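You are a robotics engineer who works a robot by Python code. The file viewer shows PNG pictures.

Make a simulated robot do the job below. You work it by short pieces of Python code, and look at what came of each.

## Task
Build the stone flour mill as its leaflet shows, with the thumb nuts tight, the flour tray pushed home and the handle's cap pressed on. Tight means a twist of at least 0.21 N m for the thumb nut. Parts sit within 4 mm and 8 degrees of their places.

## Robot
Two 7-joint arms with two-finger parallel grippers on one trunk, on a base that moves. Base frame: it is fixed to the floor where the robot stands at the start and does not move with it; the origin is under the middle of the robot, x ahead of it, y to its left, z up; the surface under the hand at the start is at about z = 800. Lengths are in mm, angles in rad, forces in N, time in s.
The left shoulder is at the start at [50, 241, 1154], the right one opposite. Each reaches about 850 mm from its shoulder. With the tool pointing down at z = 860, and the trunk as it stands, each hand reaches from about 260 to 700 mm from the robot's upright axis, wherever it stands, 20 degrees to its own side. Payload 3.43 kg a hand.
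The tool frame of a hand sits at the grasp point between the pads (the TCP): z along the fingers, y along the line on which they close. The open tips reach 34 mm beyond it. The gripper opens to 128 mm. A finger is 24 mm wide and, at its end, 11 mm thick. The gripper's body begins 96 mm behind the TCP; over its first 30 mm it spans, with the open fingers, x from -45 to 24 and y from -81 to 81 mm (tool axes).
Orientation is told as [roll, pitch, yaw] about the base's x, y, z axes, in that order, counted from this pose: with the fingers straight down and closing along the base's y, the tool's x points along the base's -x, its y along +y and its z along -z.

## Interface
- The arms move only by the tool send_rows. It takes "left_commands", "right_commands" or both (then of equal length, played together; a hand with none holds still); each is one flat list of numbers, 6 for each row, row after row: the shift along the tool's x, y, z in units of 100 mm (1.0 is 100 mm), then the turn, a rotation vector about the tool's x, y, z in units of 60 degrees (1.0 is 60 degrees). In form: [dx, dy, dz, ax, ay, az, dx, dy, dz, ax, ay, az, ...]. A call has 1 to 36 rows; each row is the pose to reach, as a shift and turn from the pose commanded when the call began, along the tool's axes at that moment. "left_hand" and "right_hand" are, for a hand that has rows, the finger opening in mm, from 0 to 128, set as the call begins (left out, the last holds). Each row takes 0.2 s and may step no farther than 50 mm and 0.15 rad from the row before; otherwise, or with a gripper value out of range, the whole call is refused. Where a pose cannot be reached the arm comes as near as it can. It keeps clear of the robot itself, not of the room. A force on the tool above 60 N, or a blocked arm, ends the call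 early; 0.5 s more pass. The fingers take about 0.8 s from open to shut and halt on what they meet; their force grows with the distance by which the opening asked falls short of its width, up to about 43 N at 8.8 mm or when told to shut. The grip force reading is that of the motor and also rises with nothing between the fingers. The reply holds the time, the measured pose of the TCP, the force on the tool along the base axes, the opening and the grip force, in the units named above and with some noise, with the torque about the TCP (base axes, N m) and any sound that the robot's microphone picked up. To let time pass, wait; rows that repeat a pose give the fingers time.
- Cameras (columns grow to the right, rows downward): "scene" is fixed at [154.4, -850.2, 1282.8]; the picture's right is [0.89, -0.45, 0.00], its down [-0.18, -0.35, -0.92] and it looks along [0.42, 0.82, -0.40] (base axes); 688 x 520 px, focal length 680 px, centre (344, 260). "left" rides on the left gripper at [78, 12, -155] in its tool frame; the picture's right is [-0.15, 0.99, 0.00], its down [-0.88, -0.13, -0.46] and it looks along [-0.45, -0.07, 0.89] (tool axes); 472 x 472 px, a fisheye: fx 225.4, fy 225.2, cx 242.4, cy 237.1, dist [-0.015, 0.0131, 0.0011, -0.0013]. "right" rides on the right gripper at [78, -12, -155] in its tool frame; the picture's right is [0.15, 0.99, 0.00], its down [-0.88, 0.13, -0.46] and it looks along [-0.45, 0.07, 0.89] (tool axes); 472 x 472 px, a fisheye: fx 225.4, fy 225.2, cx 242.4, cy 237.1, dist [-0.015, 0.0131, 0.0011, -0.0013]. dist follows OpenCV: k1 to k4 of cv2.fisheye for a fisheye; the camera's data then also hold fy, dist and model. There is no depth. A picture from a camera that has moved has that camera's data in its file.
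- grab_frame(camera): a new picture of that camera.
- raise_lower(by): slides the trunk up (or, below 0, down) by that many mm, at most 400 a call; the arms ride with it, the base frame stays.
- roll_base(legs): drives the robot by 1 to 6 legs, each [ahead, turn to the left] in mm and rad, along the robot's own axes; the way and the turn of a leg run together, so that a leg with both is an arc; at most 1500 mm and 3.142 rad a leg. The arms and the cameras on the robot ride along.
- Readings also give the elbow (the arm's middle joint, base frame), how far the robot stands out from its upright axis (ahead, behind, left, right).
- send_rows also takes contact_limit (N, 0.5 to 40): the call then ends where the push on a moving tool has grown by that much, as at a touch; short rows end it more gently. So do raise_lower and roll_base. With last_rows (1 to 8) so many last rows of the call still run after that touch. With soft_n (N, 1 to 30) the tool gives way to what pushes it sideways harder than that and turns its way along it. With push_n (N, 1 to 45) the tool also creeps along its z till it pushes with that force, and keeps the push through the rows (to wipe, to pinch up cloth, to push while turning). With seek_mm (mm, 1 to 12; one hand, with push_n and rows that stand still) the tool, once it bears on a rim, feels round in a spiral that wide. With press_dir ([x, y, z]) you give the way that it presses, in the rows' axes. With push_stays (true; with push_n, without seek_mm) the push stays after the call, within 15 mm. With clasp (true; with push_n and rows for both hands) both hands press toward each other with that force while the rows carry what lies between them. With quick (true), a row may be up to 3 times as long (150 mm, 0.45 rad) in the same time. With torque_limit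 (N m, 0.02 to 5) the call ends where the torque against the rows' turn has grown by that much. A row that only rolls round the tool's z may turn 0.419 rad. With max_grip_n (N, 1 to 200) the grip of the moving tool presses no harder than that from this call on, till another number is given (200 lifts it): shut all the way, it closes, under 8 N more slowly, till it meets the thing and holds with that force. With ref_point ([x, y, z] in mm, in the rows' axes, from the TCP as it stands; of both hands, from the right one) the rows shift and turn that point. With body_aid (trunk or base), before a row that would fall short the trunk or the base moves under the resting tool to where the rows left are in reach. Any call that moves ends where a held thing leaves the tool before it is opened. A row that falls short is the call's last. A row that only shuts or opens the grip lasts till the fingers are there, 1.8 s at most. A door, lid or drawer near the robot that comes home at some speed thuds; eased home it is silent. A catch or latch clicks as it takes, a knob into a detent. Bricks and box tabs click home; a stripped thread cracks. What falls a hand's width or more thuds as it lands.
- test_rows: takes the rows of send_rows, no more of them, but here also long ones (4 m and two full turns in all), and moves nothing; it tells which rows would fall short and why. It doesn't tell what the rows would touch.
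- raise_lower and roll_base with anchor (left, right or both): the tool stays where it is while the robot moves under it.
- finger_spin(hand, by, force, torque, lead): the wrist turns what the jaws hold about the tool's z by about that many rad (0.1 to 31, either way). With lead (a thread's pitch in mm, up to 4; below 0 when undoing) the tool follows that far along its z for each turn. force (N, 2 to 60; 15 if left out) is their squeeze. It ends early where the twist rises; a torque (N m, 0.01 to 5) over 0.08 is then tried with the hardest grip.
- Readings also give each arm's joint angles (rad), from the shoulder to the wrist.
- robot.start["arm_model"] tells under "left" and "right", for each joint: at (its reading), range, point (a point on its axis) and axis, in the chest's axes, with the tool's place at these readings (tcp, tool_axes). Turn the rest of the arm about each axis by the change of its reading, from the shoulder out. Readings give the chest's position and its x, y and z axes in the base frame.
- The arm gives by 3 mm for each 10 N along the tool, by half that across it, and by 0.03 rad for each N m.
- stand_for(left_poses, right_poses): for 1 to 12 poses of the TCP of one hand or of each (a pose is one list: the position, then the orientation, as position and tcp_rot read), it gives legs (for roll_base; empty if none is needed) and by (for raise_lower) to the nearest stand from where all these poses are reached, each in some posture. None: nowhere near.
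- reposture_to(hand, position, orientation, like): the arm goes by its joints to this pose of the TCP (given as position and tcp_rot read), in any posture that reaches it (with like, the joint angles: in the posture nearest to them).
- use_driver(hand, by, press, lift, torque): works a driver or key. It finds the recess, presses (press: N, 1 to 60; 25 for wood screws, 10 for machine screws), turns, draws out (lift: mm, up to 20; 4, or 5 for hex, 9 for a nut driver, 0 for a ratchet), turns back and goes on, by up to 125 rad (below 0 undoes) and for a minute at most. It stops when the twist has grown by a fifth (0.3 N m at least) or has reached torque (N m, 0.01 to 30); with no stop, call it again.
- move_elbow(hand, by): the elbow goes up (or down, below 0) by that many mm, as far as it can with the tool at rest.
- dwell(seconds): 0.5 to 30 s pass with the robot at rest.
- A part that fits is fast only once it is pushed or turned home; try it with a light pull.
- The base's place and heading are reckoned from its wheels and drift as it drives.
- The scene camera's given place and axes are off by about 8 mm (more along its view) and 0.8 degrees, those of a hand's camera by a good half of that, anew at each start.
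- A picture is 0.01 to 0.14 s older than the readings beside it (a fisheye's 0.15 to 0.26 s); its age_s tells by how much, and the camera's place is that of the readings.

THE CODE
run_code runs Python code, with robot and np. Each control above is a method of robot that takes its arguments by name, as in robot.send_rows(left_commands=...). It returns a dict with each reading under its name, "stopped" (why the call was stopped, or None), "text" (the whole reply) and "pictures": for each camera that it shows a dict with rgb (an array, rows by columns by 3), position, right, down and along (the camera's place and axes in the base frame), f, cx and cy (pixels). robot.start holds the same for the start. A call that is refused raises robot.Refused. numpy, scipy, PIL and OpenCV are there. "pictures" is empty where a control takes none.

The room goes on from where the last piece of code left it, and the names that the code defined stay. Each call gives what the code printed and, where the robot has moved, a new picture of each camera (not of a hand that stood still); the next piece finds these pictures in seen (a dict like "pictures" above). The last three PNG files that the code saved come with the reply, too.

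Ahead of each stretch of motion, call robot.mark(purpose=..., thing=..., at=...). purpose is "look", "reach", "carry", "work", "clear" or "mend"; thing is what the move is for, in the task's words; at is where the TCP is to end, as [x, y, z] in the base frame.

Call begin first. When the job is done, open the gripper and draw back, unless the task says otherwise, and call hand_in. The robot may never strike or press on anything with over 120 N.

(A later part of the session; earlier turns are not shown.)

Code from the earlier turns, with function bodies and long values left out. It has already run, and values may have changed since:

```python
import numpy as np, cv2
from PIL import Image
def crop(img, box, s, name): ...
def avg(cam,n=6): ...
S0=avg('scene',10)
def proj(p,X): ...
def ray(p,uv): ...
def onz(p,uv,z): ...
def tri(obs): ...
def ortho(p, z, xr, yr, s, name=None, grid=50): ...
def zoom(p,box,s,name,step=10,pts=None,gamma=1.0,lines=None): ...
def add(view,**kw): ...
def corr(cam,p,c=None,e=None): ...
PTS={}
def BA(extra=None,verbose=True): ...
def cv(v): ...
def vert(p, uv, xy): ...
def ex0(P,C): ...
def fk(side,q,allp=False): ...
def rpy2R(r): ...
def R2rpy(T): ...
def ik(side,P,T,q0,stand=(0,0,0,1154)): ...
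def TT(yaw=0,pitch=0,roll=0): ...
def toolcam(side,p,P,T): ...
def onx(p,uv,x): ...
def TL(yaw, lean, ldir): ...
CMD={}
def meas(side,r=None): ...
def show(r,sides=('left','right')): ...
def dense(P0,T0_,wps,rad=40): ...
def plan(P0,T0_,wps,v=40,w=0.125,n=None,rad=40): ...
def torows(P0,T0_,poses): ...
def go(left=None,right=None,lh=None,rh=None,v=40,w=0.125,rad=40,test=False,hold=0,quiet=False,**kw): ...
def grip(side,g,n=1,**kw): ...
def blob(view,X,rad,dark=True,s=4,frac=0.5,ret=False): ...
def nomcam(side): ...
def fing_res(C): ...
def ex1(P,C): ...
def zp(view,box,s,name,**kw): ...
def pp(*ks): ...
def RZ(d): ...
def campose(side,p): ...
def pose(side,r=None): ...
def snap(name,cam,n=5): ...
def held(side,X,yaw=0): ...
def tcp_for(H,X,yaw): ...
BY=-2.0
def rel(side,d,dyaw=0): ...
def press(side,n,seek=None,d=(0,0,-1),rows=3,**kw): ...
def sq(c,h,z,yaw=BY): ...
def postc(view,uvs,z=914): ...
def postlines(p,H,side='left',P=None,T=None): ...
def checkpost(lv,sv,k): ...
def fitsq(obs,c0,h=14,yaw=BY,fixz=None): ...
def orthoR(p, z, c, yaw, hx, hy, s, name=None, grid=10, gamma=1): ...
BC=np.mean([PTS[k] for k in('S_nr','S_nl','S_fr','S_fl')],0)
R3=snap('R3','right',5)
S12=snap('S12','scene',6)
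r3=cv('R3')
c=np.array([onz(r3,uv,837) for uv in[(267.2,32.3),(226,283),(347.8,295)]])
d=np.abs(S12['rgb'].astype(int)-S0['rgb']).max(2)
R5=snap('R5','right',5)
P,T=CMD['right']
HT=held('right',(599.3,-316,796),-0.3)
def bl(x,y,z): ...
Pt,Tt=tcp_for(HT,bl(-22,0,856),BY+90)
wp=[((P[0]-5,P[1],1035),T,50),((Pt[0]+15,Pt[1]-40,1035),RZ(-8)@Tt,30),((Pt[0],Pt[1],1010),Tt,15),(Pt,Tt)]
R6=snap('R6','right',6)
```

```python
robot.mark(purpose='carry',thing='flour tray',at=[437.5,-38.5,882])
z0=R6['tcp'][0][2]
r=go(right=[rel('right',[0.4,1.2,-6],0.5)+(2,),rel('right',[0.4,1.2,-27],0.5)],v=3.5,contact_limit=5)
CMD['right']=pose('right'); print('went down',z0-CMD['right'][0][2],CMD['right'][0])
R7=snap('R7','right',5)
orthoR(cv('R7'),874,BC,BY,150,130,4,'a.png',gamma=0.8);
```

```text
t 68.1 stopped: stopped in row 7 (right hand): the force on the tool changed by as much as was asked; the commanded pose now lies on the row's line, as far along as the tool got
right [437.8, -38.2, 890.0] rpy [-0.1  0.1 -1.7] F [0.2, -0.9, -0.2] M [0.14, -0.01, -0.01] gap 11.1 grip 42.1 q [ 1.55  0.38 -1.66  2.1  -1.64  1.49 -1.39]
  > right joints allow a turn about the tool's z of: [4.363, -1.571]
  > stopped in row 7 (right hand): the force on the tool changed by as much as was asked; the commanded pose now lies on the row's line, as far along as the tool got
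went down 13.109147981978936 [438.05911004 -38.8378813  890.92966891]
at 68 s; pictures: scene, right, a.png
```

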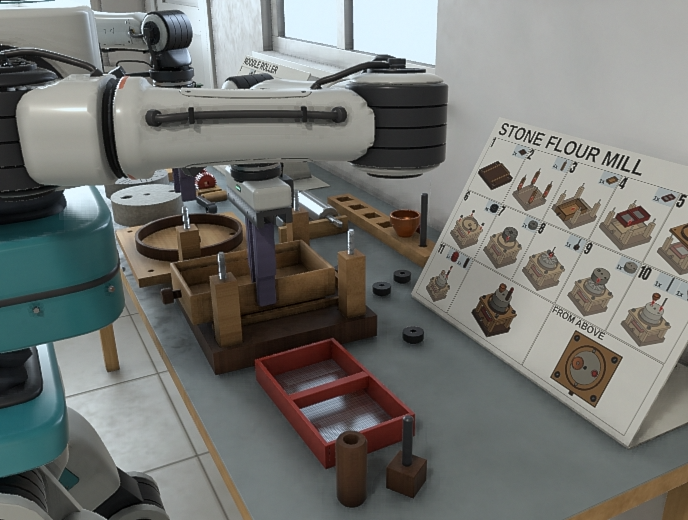

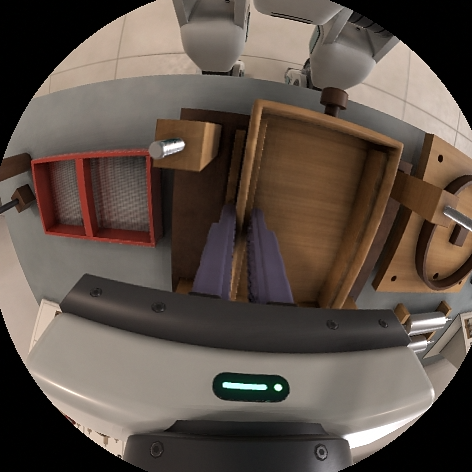

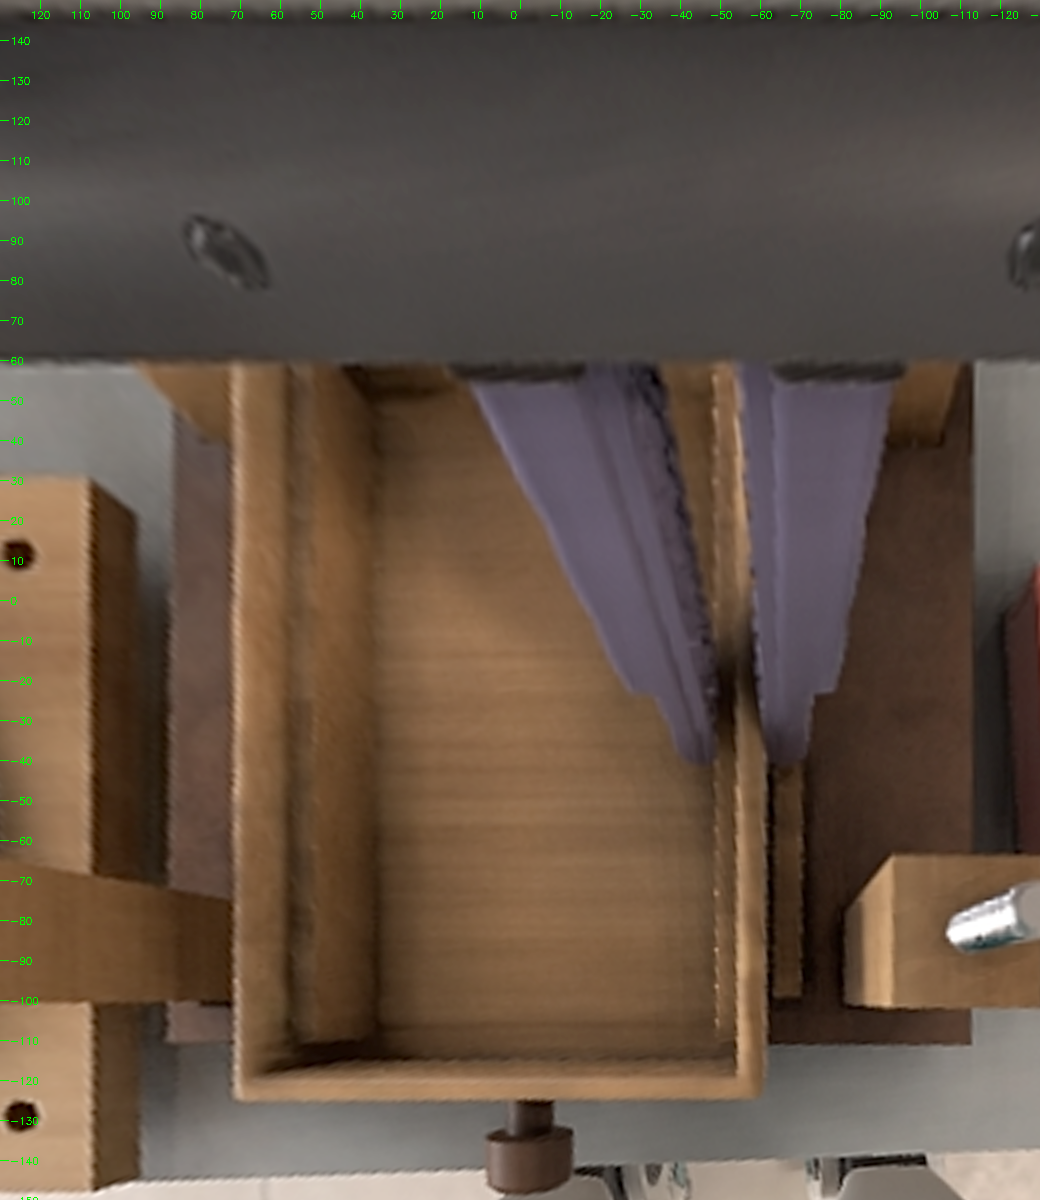

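```python
a=orthoR(cv('R7'),841.3,bl(-65,-63,0),BY,50,20,11,None,grid=5,gamma=0.7)
b=orthoR(cv('R6'),841.3,bl(-65,-63,0),BY,50,20,11,None,grid=5,gamma=0.7)
Image.fromarray(np.hstack([a,b])).save('a.png')
print(RZ(-BY)@(cv('R7')['position']-BC),RZ(-BY)@(cv('R6')['position']-BC))
S14=snap('S14','scene',5); zoom(S14,(150,220,390,380),5.5,'b.png',gamma=0.7);
```

```text
[-98.06215013 -64.81192553 211.1682827 ] [-98.89852326 -65.16280932 224.44515402]
at 68 s; pictures: a.png, b.png
```

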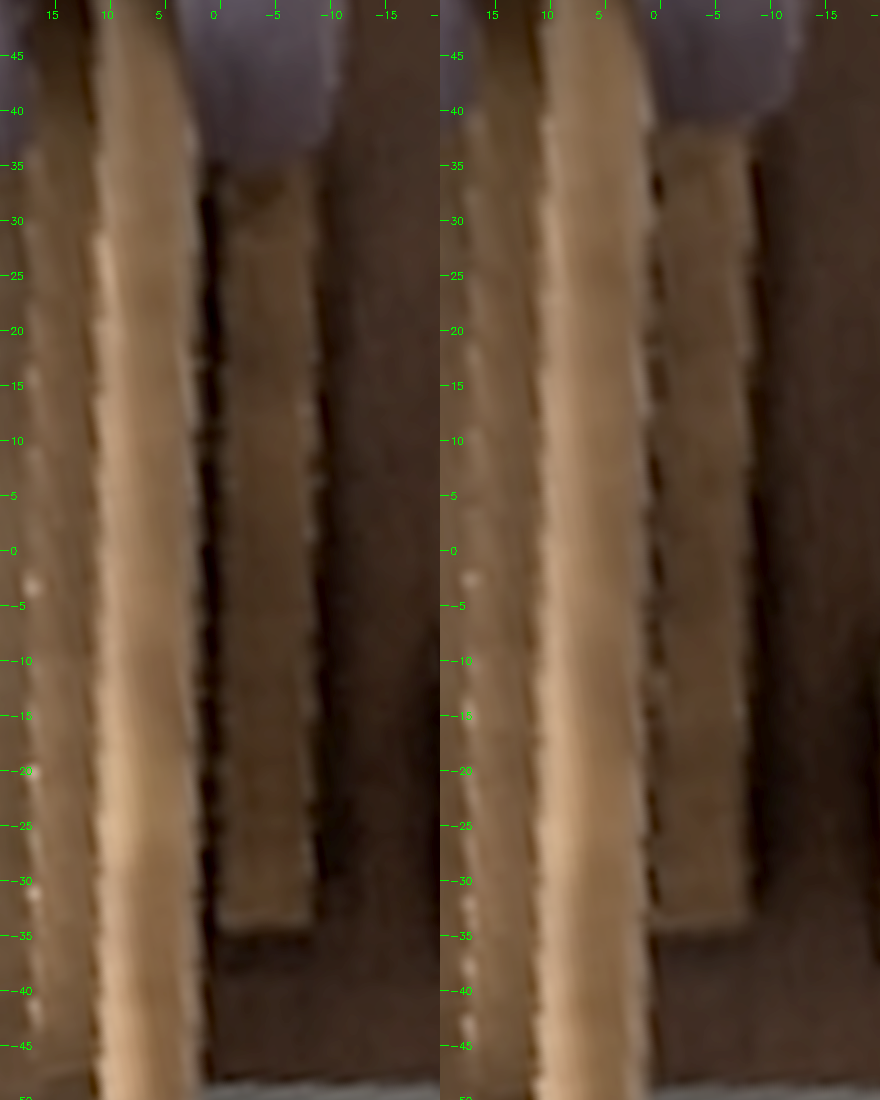

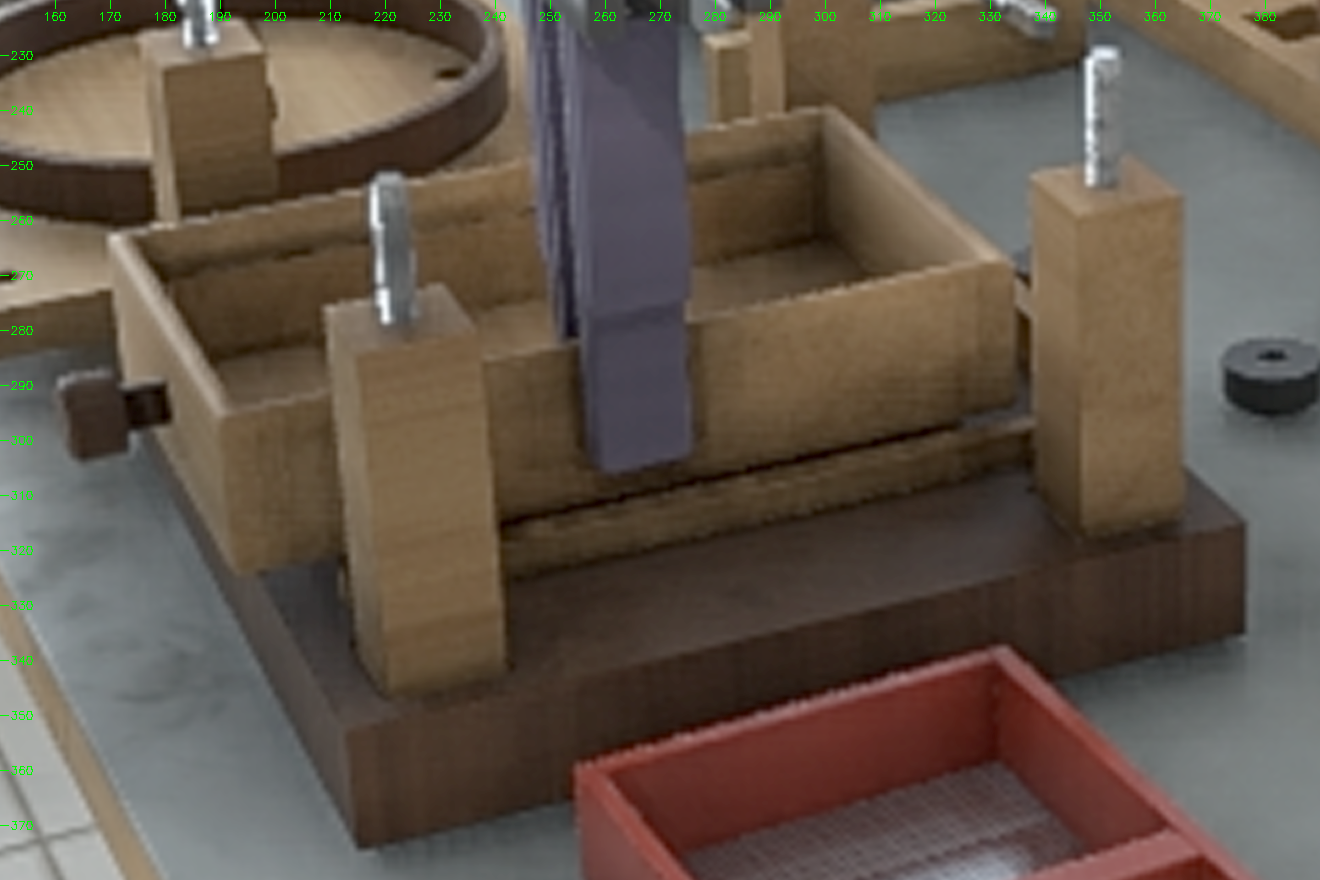

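```python
robot.mark(purpose='carry',thing='flour tray',at=[438,-40,881])
z0=R7['tcp'][0][2]
r=go(right=[rel('right',[0,-1.2,0.3],-0.3)+(0.3,),rel('right',[0,-1.2,-14],-0.3)],v=2,contact_limit=5)
CMD['right']=pose('right'); print('went down',z0-CMD['right'][0][2],CMD['right'][0])
```

```text
t 69.6 stopped: stopped in row 5 (right hand): the force on the tool changed by as much as was asked; the commanded pose now lies on the row's line, as far along as the tool got
right [437.1, -40.5, 889.6] rpy [ 0.5  0.2 -1.8] F [-0.9, -0.9, -0.9] M [0.09, -0.13, 0.05] gap 11.1 grip 42.9 q [ 1.54  0.39 -1.66  2.11 -1.64  1.48 -1.4 ]
  > right joints allow a turn about the tool's z of: [4.363, -1.571]
  > stopped in row 5 (right hand): the force on the tool changed by as much as was asked; the commanded pose now lies on the row's line, as far along as the tool got
went down 0.9666604245772987 [436.99160466 -40.37608896 889.96300848]
at 70 s; pictures: scene
```

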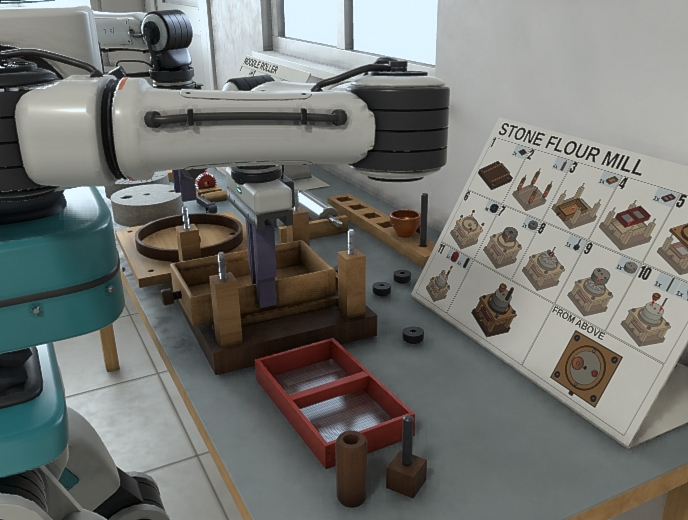

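```python
R8=snap('R8','right',8)
a=orthoR(cv('R8'),841.3,bl(-65,-63,0),BY,60,20,9,None,grid=5,gamma=0.7)
b=orthoR(cv('R8'),882,bl(-35,0,0),BY,100,80,5.4,None,grid=10,gamma=0.7)
Image.fromarray(np.hstack([a,b])).save('a.png')
def edge(p,z,c,yaw,xs,y0,sign,hw=4,axis=0):
    # sub-pixel edge along a line in a local frame; axis=0: line along x, edge position in y
    out=[]
    for x in xs:
        t=np.arange(-hw,hw,0.1); acc=0
        for dx in np.arange(-4,4.1,1):
            L_=np.stack([np.full_like(t,x+dx),y0+t,np.zeros_like(t)],-1)
            if axis: L_=L_[:,[1,0,2]]
            uv=proj(p,L_@RZ(yaw).T+[c[0],c[1],z]).astype(np.float32)
            acc=acc+cv2.remap(p['rgb'].astype(np.float32).mean(2),uv[None,:,0],uv[None,:,1],cv2.INTER_CUBIC)[0]
        g=np.convolve(np.gradient(acc)*sign,np.ones(9)/9,'same'); i=np.argmax(g[5:-5])+5
        w=np.clip(g-0.5*g[i],0,None)*(np.abs(t-t[i])<2); out.append(y0+(w*t).sum()/w.sum())
    return np.round(out,2)
p=cv('R8')
print('tray left outer',edge(p,882,BC,BY,[-115,-90,-60,-30,0,30,45],62,-1))
print('tray right outer',edge(p,860,BC,BY,[-115,-100,-80,-60,-45],-62,1,3))
print('rail outer',edge(p,841.3,BC,BY,[-92,-80,-60,-45],-71.5,1,3))
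print('base right',edge(p,831.3,BC,BY,[-100,-40,0,40,80],-124,-1))
print('tray front',edge(p,882,BC,BY,[-50,-25,25,50],-124,1,axis=1))
print('base front',edge(p,831.3,BC,BY,[-115,-75],-115,-1,axis=1))
```

```text
tray left outer [64.26 64.2  64.21 63.86 64.05 64.11 64.32]
tray right outer [-62.63 -62.54 -62.32 -62.38 -62.42]
rail outer [-71.55 -71.46 -71.6  -71.64]
base right [-125.26 -122.52 -126.96 -125.34 -125.04]
tray front [-124.3  -124.26 -124.59 -124.69]
base front [-115.24 -115.3 ]
at 70 s; pictures: a.png
```

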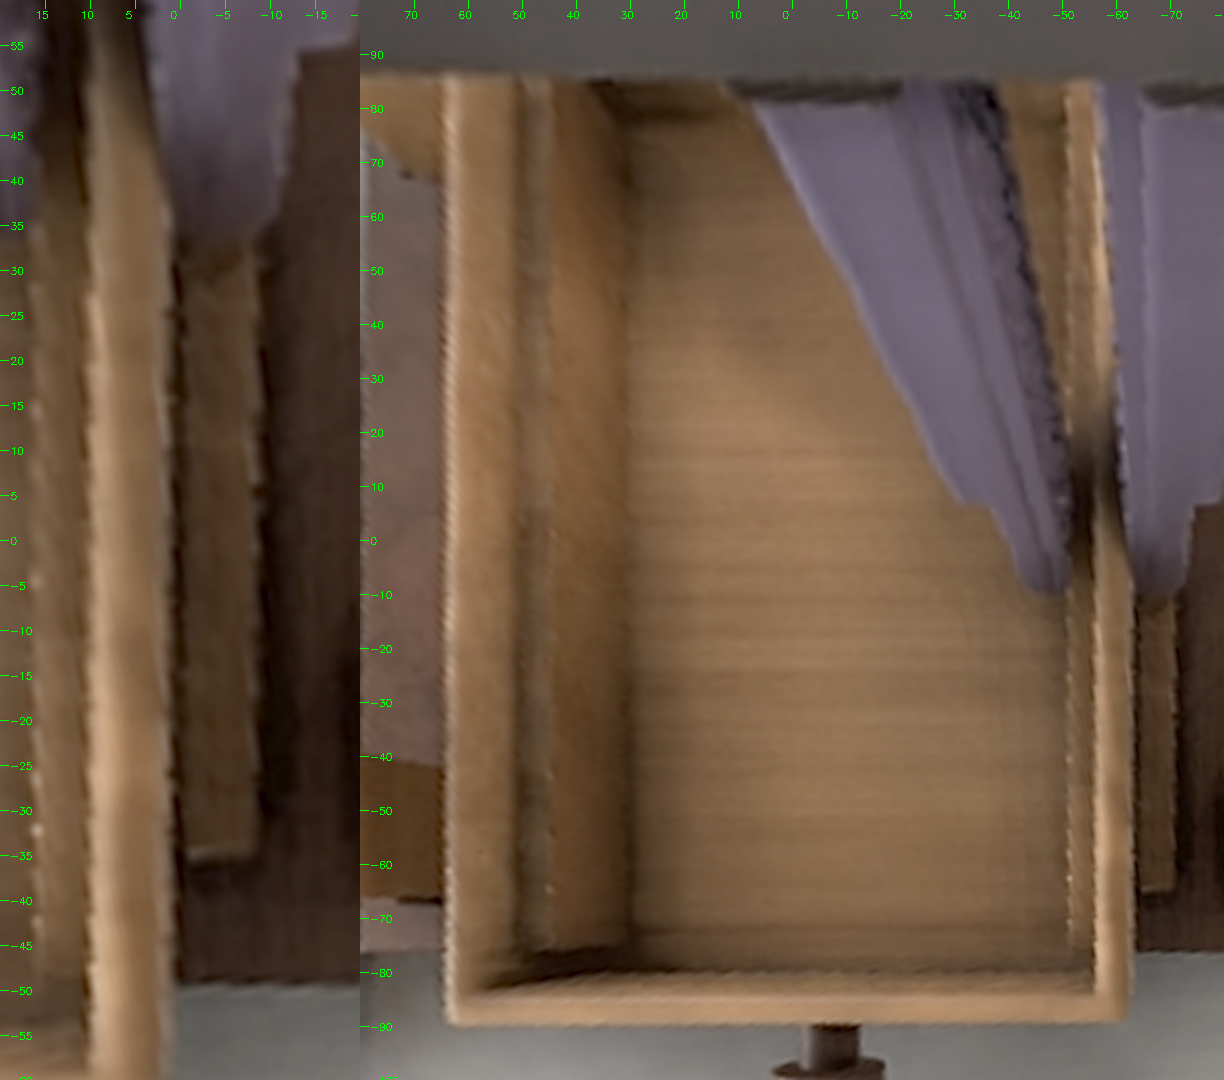

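```python
robot.mark(purpose='carry',thing='flour tray',at=[437,-41,881])
z0=R8['tcp'][0][2]
r=go(right=[rel('right',[0,-0.6,2],-0.25)+(0.2,),rel('right',[0,-0.6,-13],-0.25)],v=2,contact_limit=5)
CMD['right']=pose('right'); print('went down',z0-CMD['right'][0][2],CMD['right'][0])
```

```text
t 72.0 stopped: stopped in row 10 (right hand): the force on the tool changed by as much as was asked; the commanded pose now lies on the row's line, as far along as the tool got
right [437.4, -40.3, 880.2] rpy [ 0.1  0.2 -2.2] F [-0.9, -1.2, 0.5] M [0.01, 0.11, 0.06] gap 11.1 grip 42.8 q [ 1.53  0.39 -1.68  2.1  -1.66  1.48 -1.39]
  > right joints allow a turn about the tool's z of: [4.538, -1.571]
  > stopped in row 10 (right hand): the force on the tool changed by as much as was asked; the commanded pose now lies on the row's line, as far along as the tool got
went down 9.317013522359844 [436.90282378 -41.30482503 880.64599496]
at 72 s; pictures: scene, right
```

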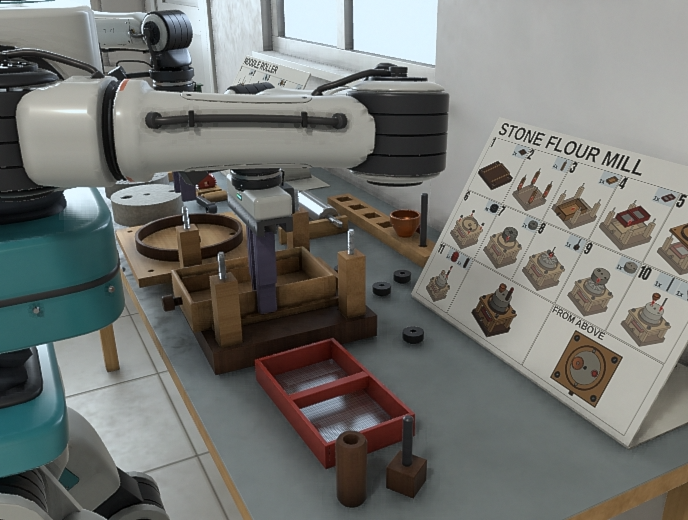

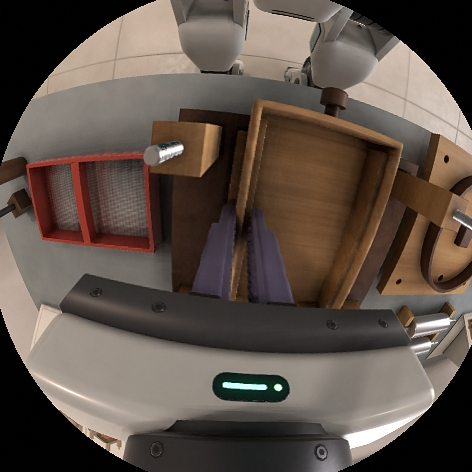

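```python
def slide(side,d,steps,**kw):
    P,T=CMD[side]; d=np.array(d,float); d/=np.linalg.norm(d)
    P0=pose(side)[0]
    r=robot.send_rows(**{side+'_commands':torows(P,T,[(P+d*s,T) for s in steps])},**kw); show(r,(side,))
    CMD[side]=pose(side); print('moved',np.round(CMD[side][0]-P0,1),np.round(CMD[side][0],1)); return r
robot.mark(purpose='work',thing='flour tray',at=[460,-42,881])
r=slide('right',RZ(BY)@[1,0,0],[2,6,10,14,17,19,20.5,21.5,22.3,23,23.7,24.4,25.1,25.8,26.5,27.2,28,29,30],contact_limit=8)
R9=snap('R9','right',6); S15=snap('S15','scene',5); p=cv('R9')
print('tray front',edge(p,873,BC,BY,[-50,-25,25,50],-102,1,axis=1),'base front',edge(p,831.3,BC,BY,[-115,-75],-115,-1,axis=1))
zoom(S15,(150,220,390,380),5.5,'b.png',gamma=0.7);
```

```text
t 75.8 stopped: stopped in row 16 (right hand): the force on the tool changed by as much as was asked; the commanded pose now lies on the row's line, as far along as the tool got
right [460.1, -43.1, 881.0] rpy [ 0.1  0.2 -2.1] F [-0.3, 0.6, -0.5] M [-0.02, -0.03, 0.11] gap 11.1 grip 42.8 q [ 1.53  0.4  -1.68  2.03 -1.65  1.48 -1.47]
  > right joints allow a turn about the tool's z of: [4.538, -1.396]
  > stopped in row 16 (right hand): the force on the tool changed by as much as was asked; the commanded pose now lies on the row's line, as far along as the tool got
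moved [22.8 -1.2  0.2] [459.7 -42.6 880.9]
tray front [-101.52 -101.45 -101.37 -101.31] base front [-112.66 -114.88]
at 76 s; pictures: scene, right, b.png
```

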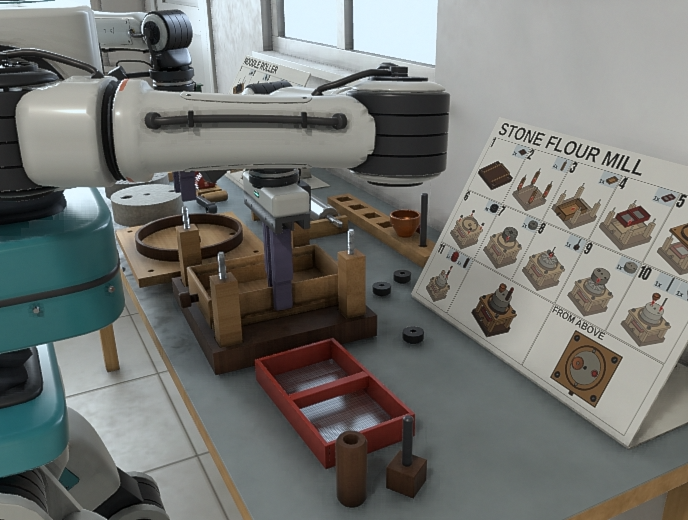

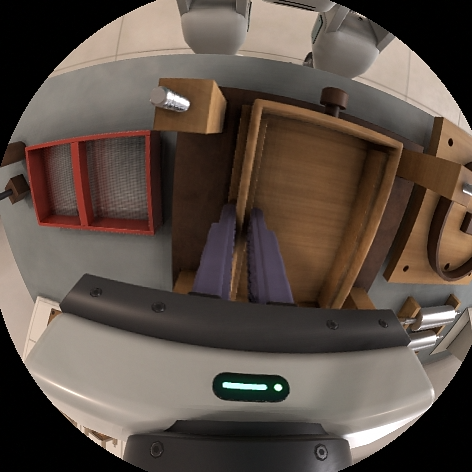

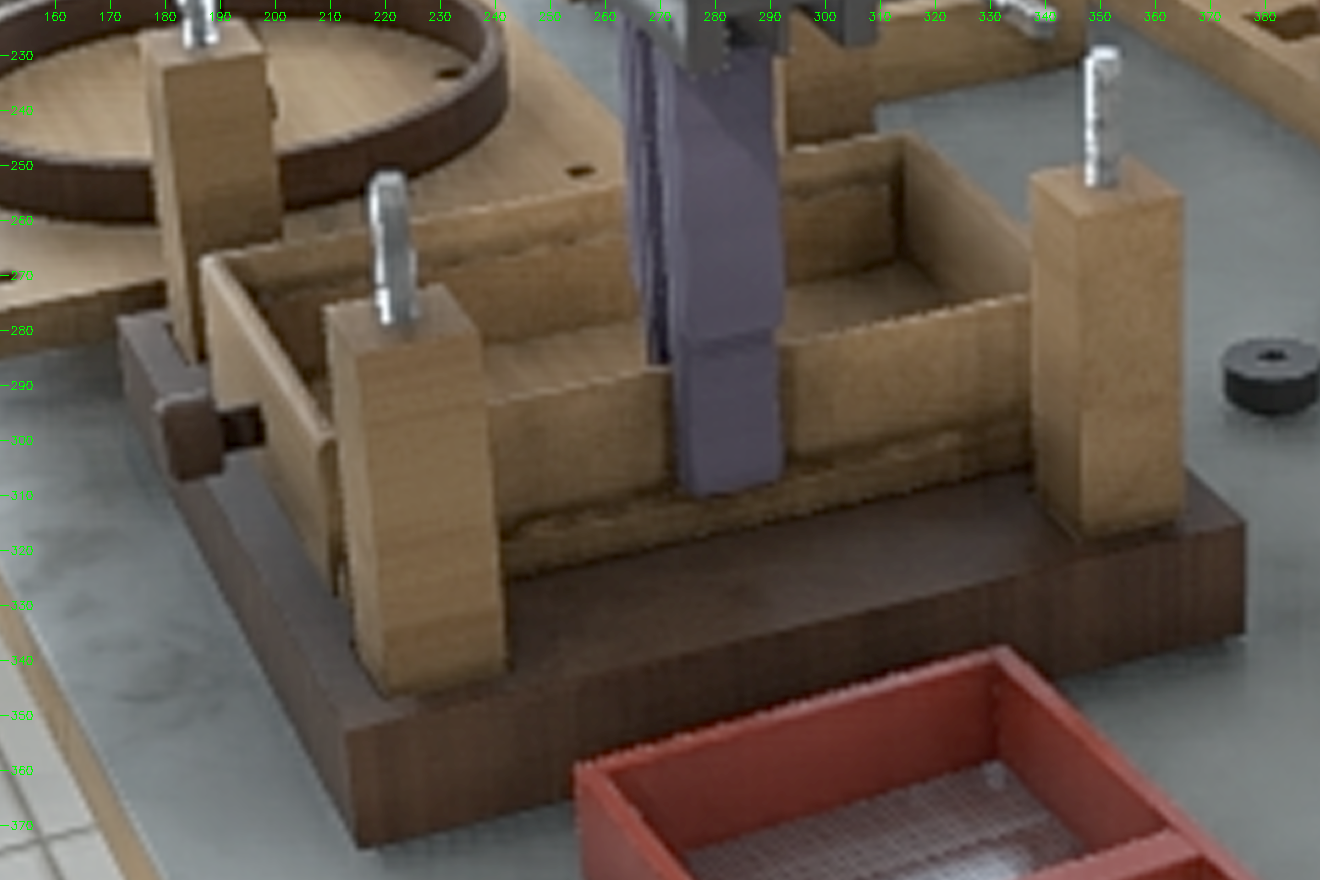

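```python
robot.mark(purpose='clear',thing='flour tray',at=[460,-43,930])
r=grip('right',34)
P,T=CMD['right']
VC=np.mean([PTS[k] for k in('V_nr','V_nl','V_fr','V_fl')],0); print(VC)
robot.mark(purpose='reach',thing='sieve',at=[VC[0],VC[1],844])
go(right=[((P[0],P[1],940),T,20),((VC[0],VC[1],925),TT(1.8),30),((VC[0],VC[1],844),TT(1.8))])
R10=snap('R10','right',6)
orthoR(cv('R10'),825.6,VC,1.8,75,115,5.5,'a.png',gamma=0.8); print(R10['tcp'][0])
```

```text
t 76.5 stopped: None
right [460.6, -41.3, 881.1] rpy [-0.3  0.3 -2.1] F [0.1, 0.2, -0.3] M [0.01, -0.01, 0.01] gap 34.2 grip 0.1 q [ 1.53  0.39 -1.68  2.02 -1.65  1.48 -1.47]
  > right joints allow a turn about the tool's z of: [4.538, -1.396]
[ 444.89713059 -230.06245427  825.60086673]
right err [1.  1.8 1.8] [-0.4  -0.01 -0.08]
t 78.8 stopped: None
right [445.9, -228.3, 845.8] rpy [-0.4  0.   1.7] F [0.4, 0.2, -0.2] M [-0.03, -0.01, -0.01] gap 34.2 grip 0.0 q [ 1.42  1.06 -1.72  2.29 -1.81  1.42 -1.92]
  > right joints allow a turn about the tool's z of: [4.887, -1.047]
[ 446.06550541 -229.12722688  845.29187489]
at 79 s; pictures: scene, right, a.png
```

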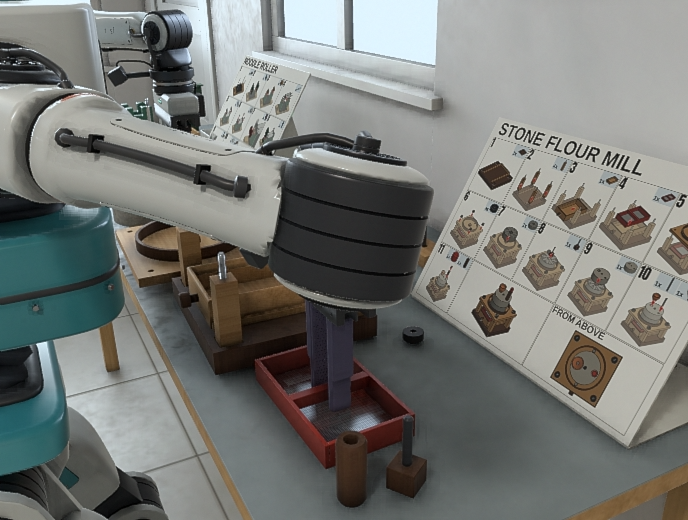

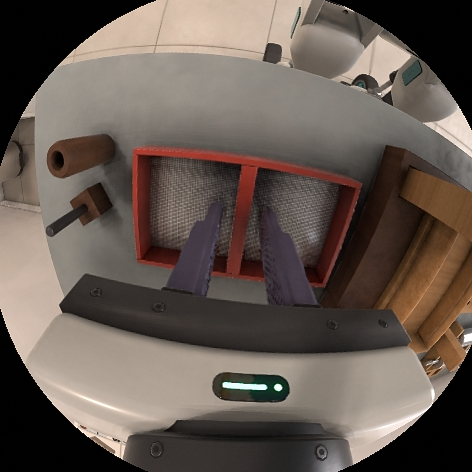

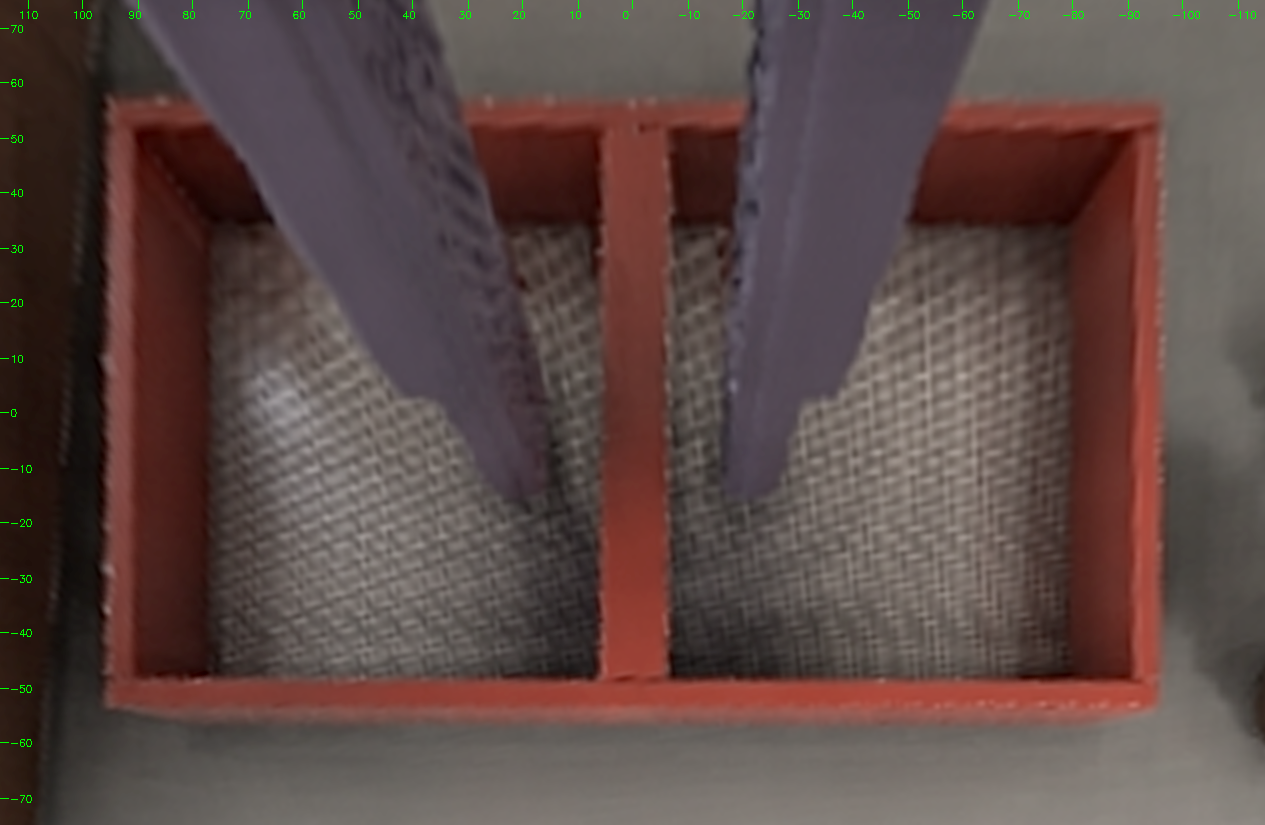

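```python
r=grip('right',0)
R11=snap('R11','right',6); p=cv('R11'); P,T=R11['tcp']; CMD['right']=(P,T)
e1=edge(p,825.6,VC,1.8,[-85,-65,65,85],56.5,-1,axis=1); e2=edge(p,825.6,VC,1.8,[-80,-40,0,40,80],-49,-1,3,axis=1)
e3=edge(p,825.6,VC,1.8,[-40,-20,0,20,40],91,1,3); e4=edge(p,825.6,VC,1.8,[-40,-20,0,20,40],-91,-1,3)
print(e1,e2,e3,e4,P)
HV=held('right',(P[0]+0.2,P[1],795.6),1.7)
Pt,Tt=tcp_for(HV,bl(0.6,0,884),BY-90)
wp=[((P[0],P[1],1030),T,45),((Pt[0],Pt[1]-30,1030),RZ(8)@Tt,25),((Pt[0],Pt[1],1005),Tt,15),(Pt,Tt)]
print(Pt); go(right=wp,test=True)
robot.mark(purpose='carry',thing='sieve',at=list(Pt-[0,0,23]))
go(right=wp)
R12=snap('R12','right',6); S16=snap('S16','scene',4); print(R12['tcp'][0])
orthoR(cv('R12'),914,BC,BY,120,90,5,'a.png',gamma=0.8);orthoR(cv('R12'),873,BC,BY,120,90,5,'b.png',gamma=0.8);
```

```text
t 79.5 stopped: None
right [445.8, -228.2, 845.7] rpy [-0.4  0.   1.7] F [0.3, 1.4, -0.5] M [0.0, 0.0, 0.01] gap 11.2 grip 43.1 q [ 1.42  1.06 -1.72  2.29 -1.81  1.42 -1.92]
  > right joints allow a turn about the tool's z of: [4.887, -1.047]
[53.71 57.35 57.29 57.1 ] [-49.33 -49.03 -49.7  -48.65 -48.69] [92.6  92.56 92.58 92.56 92.26] [-90.26 -90.36 -90.57 -90.63 -90.46] [ 445.92201379 -229.07542303  845.22531743]
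[463.82200605  14.97691899 933.62531743]
21 rows; every row is in reach
right err [-1.8 -0.6 -0.3] [-0.   -0.28  0.22]
t 84.1 stopped: None
right [462.0, 14.4, 933.3] rpy [ -0.1   0.  -91.9] F [-0.1, -0.1, -1.4] M [0.01, -0.01, -0.01] gap 11.1 grip 42.9 q [ 1.81  0.19 -1.76  1.89 -1.39  1.36  0.12]
  > right joints allow a turn about the tool's z of: [3.491, -3.142]
[462.07349636  14.33018987 933.45501295]
at 84 s; pictures: scene, right, a.png, b.png
```

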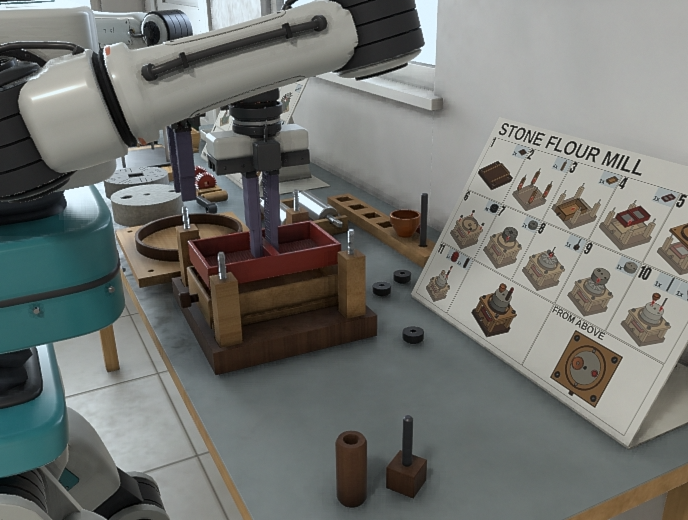

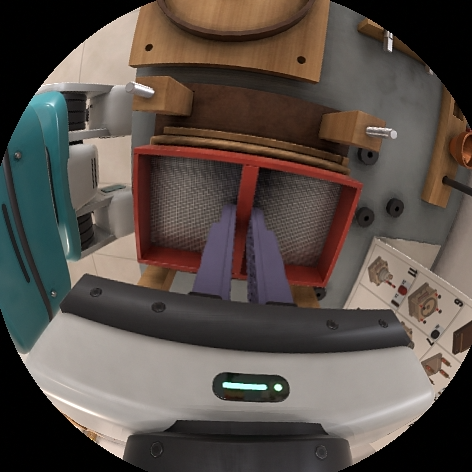

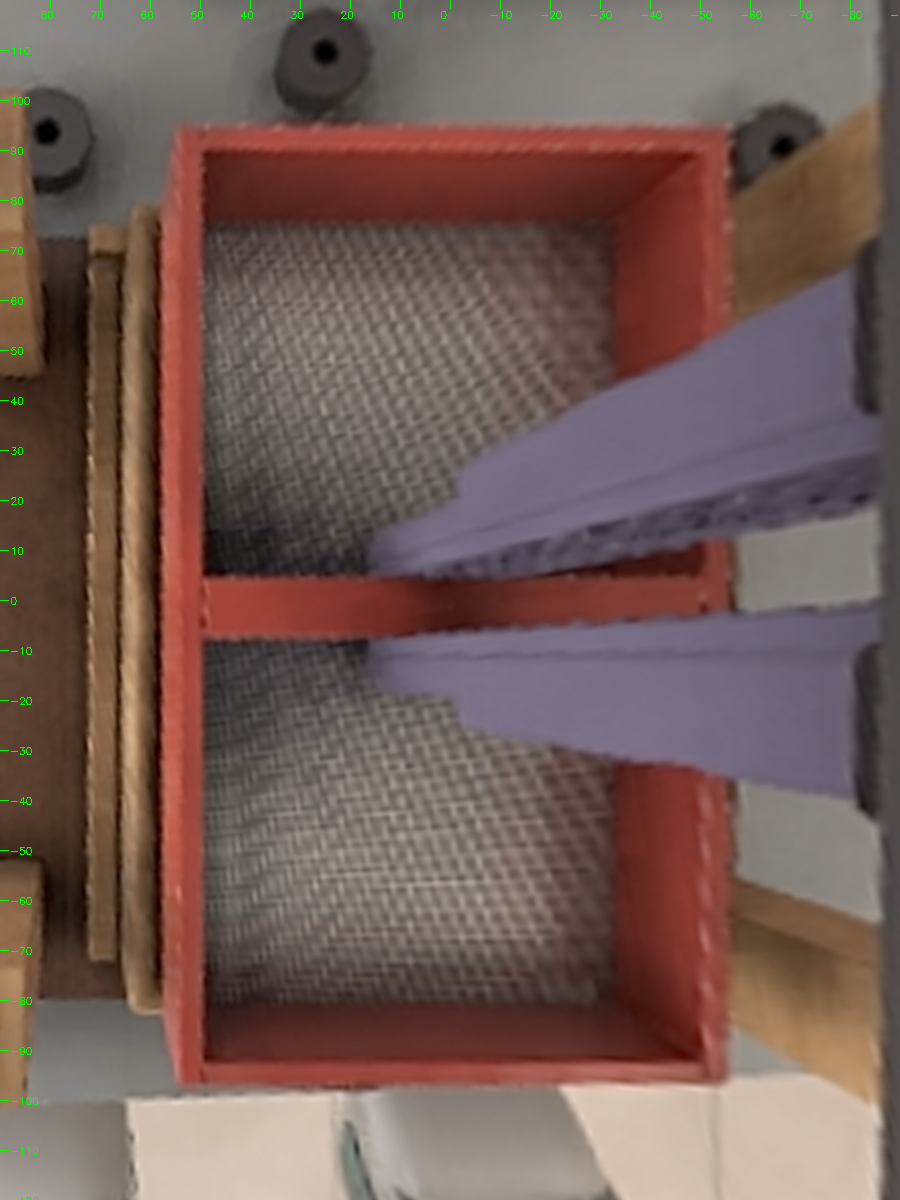

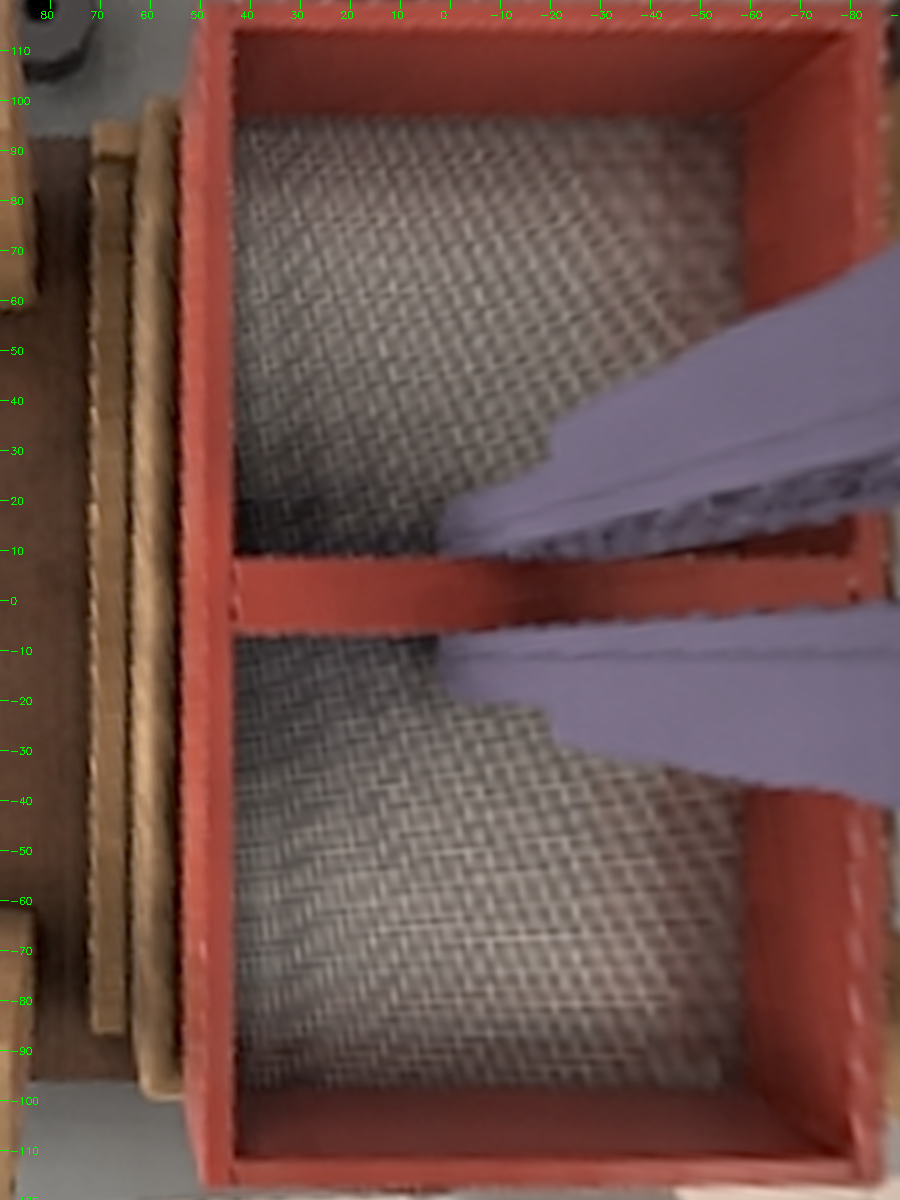

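```python
robot.mark(purpose='carry',thing='sieve',at=[463.5,14.4,909])
z0=R12['tcp'][0][2]
r=go(right=[rel('right',[1.4,0.0,-6],-0.1)+(2,),rel('right',[1.4,0.0,-31],-0.1)],v=3.5,contact_limit=5)
CMD['right']=pose('right'); print('went down',z0-CMD['right'][0][2],CMD['right'][0])
```

```text
t 85.8 stopped: stopped in row 6 (right hand): the force on the tool changed by as much as was asked; the commanded pose now lies on the row's line, as far along as the tool got
right [464.0, 14.3, 922.4] rpy [ -0.1   0.2 -92.3] F [-0.1, 0.8, 0.4] M [0.07, -0.04, -0.03] gap 11.1 grip 42.8 q [ 1.79  0.19 -1.78  1.88 -1.41  1.34  0.12]
  > right joints allow a turn about the tool's z of: [3.491, -3.142]
  > stopped in row 6 (right hand): the force on the tool changed by as much as was asked; the commanded pose now lies on the row's line, as far along as the tool got
went down 10.840638482514123 [464.01668812  14.4246899  922.61437446]
at 86 s; pictures: scene, right
```

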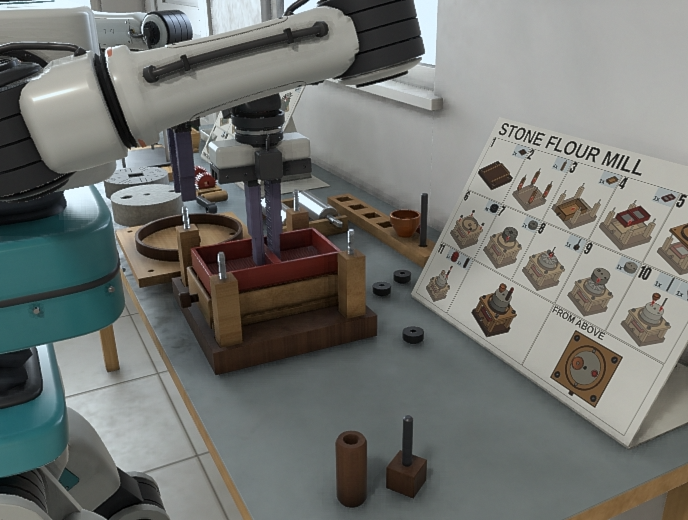

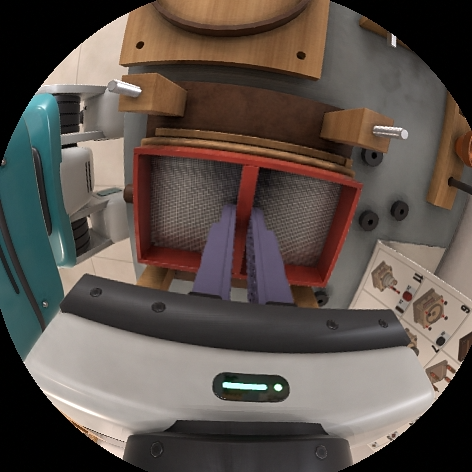

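```python
R13=snap('R13','right',8); S17=snap('S17','scene',6)
a=orthoR(cv('R13'),871,bl(0,56,0),BY,110,22,5.5,None,grid=5,gamma=0.7)
b=orthoR(cv('R13'),871,bl(92,56,0),BY,22,22,13.75,None,grid=5,gamma=0.7); c=orthoR(cv('R13'),871,bl(-92,56,0),BY,22,22,13.75,None,grid=5,gamma=0.7)
bc=np.vstack([b,c]); h=min(len(a),len(bc)); Image.fromarray(np.hstack([a[:h],bc[:h]])).save('a.png')
zoom(S17,(175,215,370,320),7,'b.png',gamma=0.7);
```

```text
at 86 s; pictures: a.png, b.png
```

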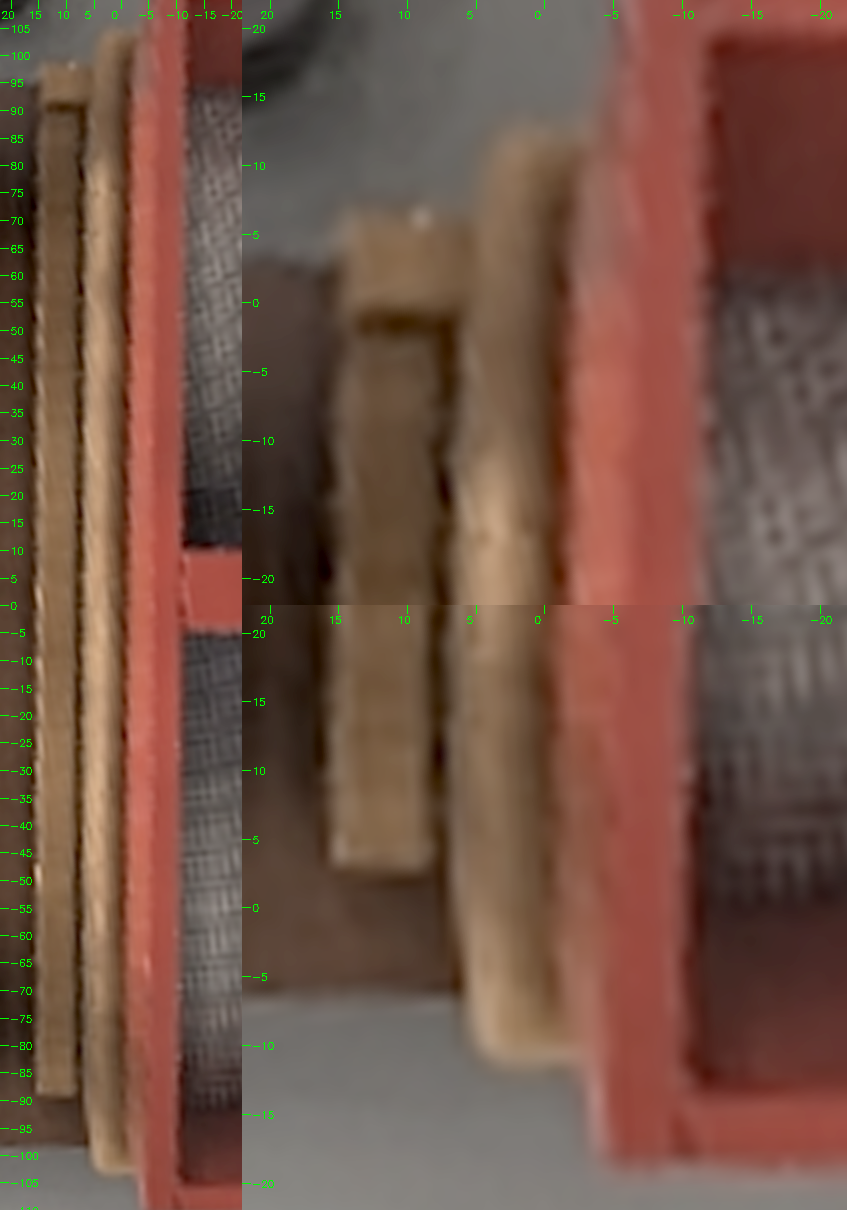

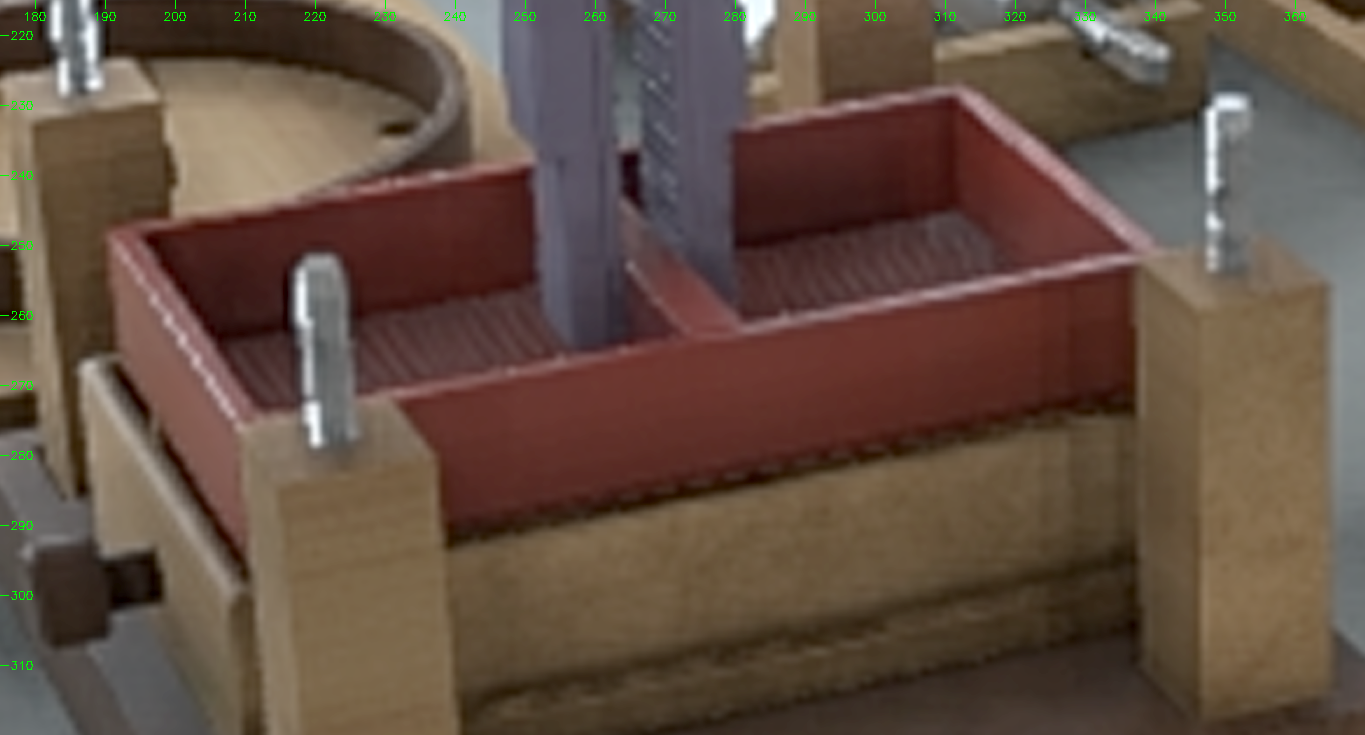

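```python
robot.mark(purpose='carry',thing='sieve',at=[463.7,15.2,910])
z0=R13['tcp'][0][2]
r=go(right=[rel('right',[-0.3,0.8,1.5],0.15)+(0.2,),rel('right',[-0.3,0.8,-18],0.15)],v=2.2,contact_limit=5)
CMD['right']=pose('right'); print('went down',z0-CMD['right'][0][2],CMD['right'][0])
```

```text
t 87.2 stopped: stopped in row 5 (right hand): the force on the tool changed by as much as was asked; the commanded pose now lies on the row's line, as far along as the tool got
right [463.6, 14.8, 921.9] rpy [ -0.3   0.3 -92. ] F [0.7, 0.1, -0.6] M [0.04, -0.07, 0.02] gap 11.1 grip 43.0 q [ 1.79  0.19 -1.78  1.88 -1.41  1.34  0.12]
  > right joints allow a turn about the tool's z of: [3.491, -3.142]
  > stopped in row 5 (right hand): the force on the tool changed by as much as was asked; the commanded pose now lies on the row's line, as far along as the tool got
went down 0.7765914530452847 [463.62594496  14.84269089 921.83778301]
at 87 s; pictures: scene
```

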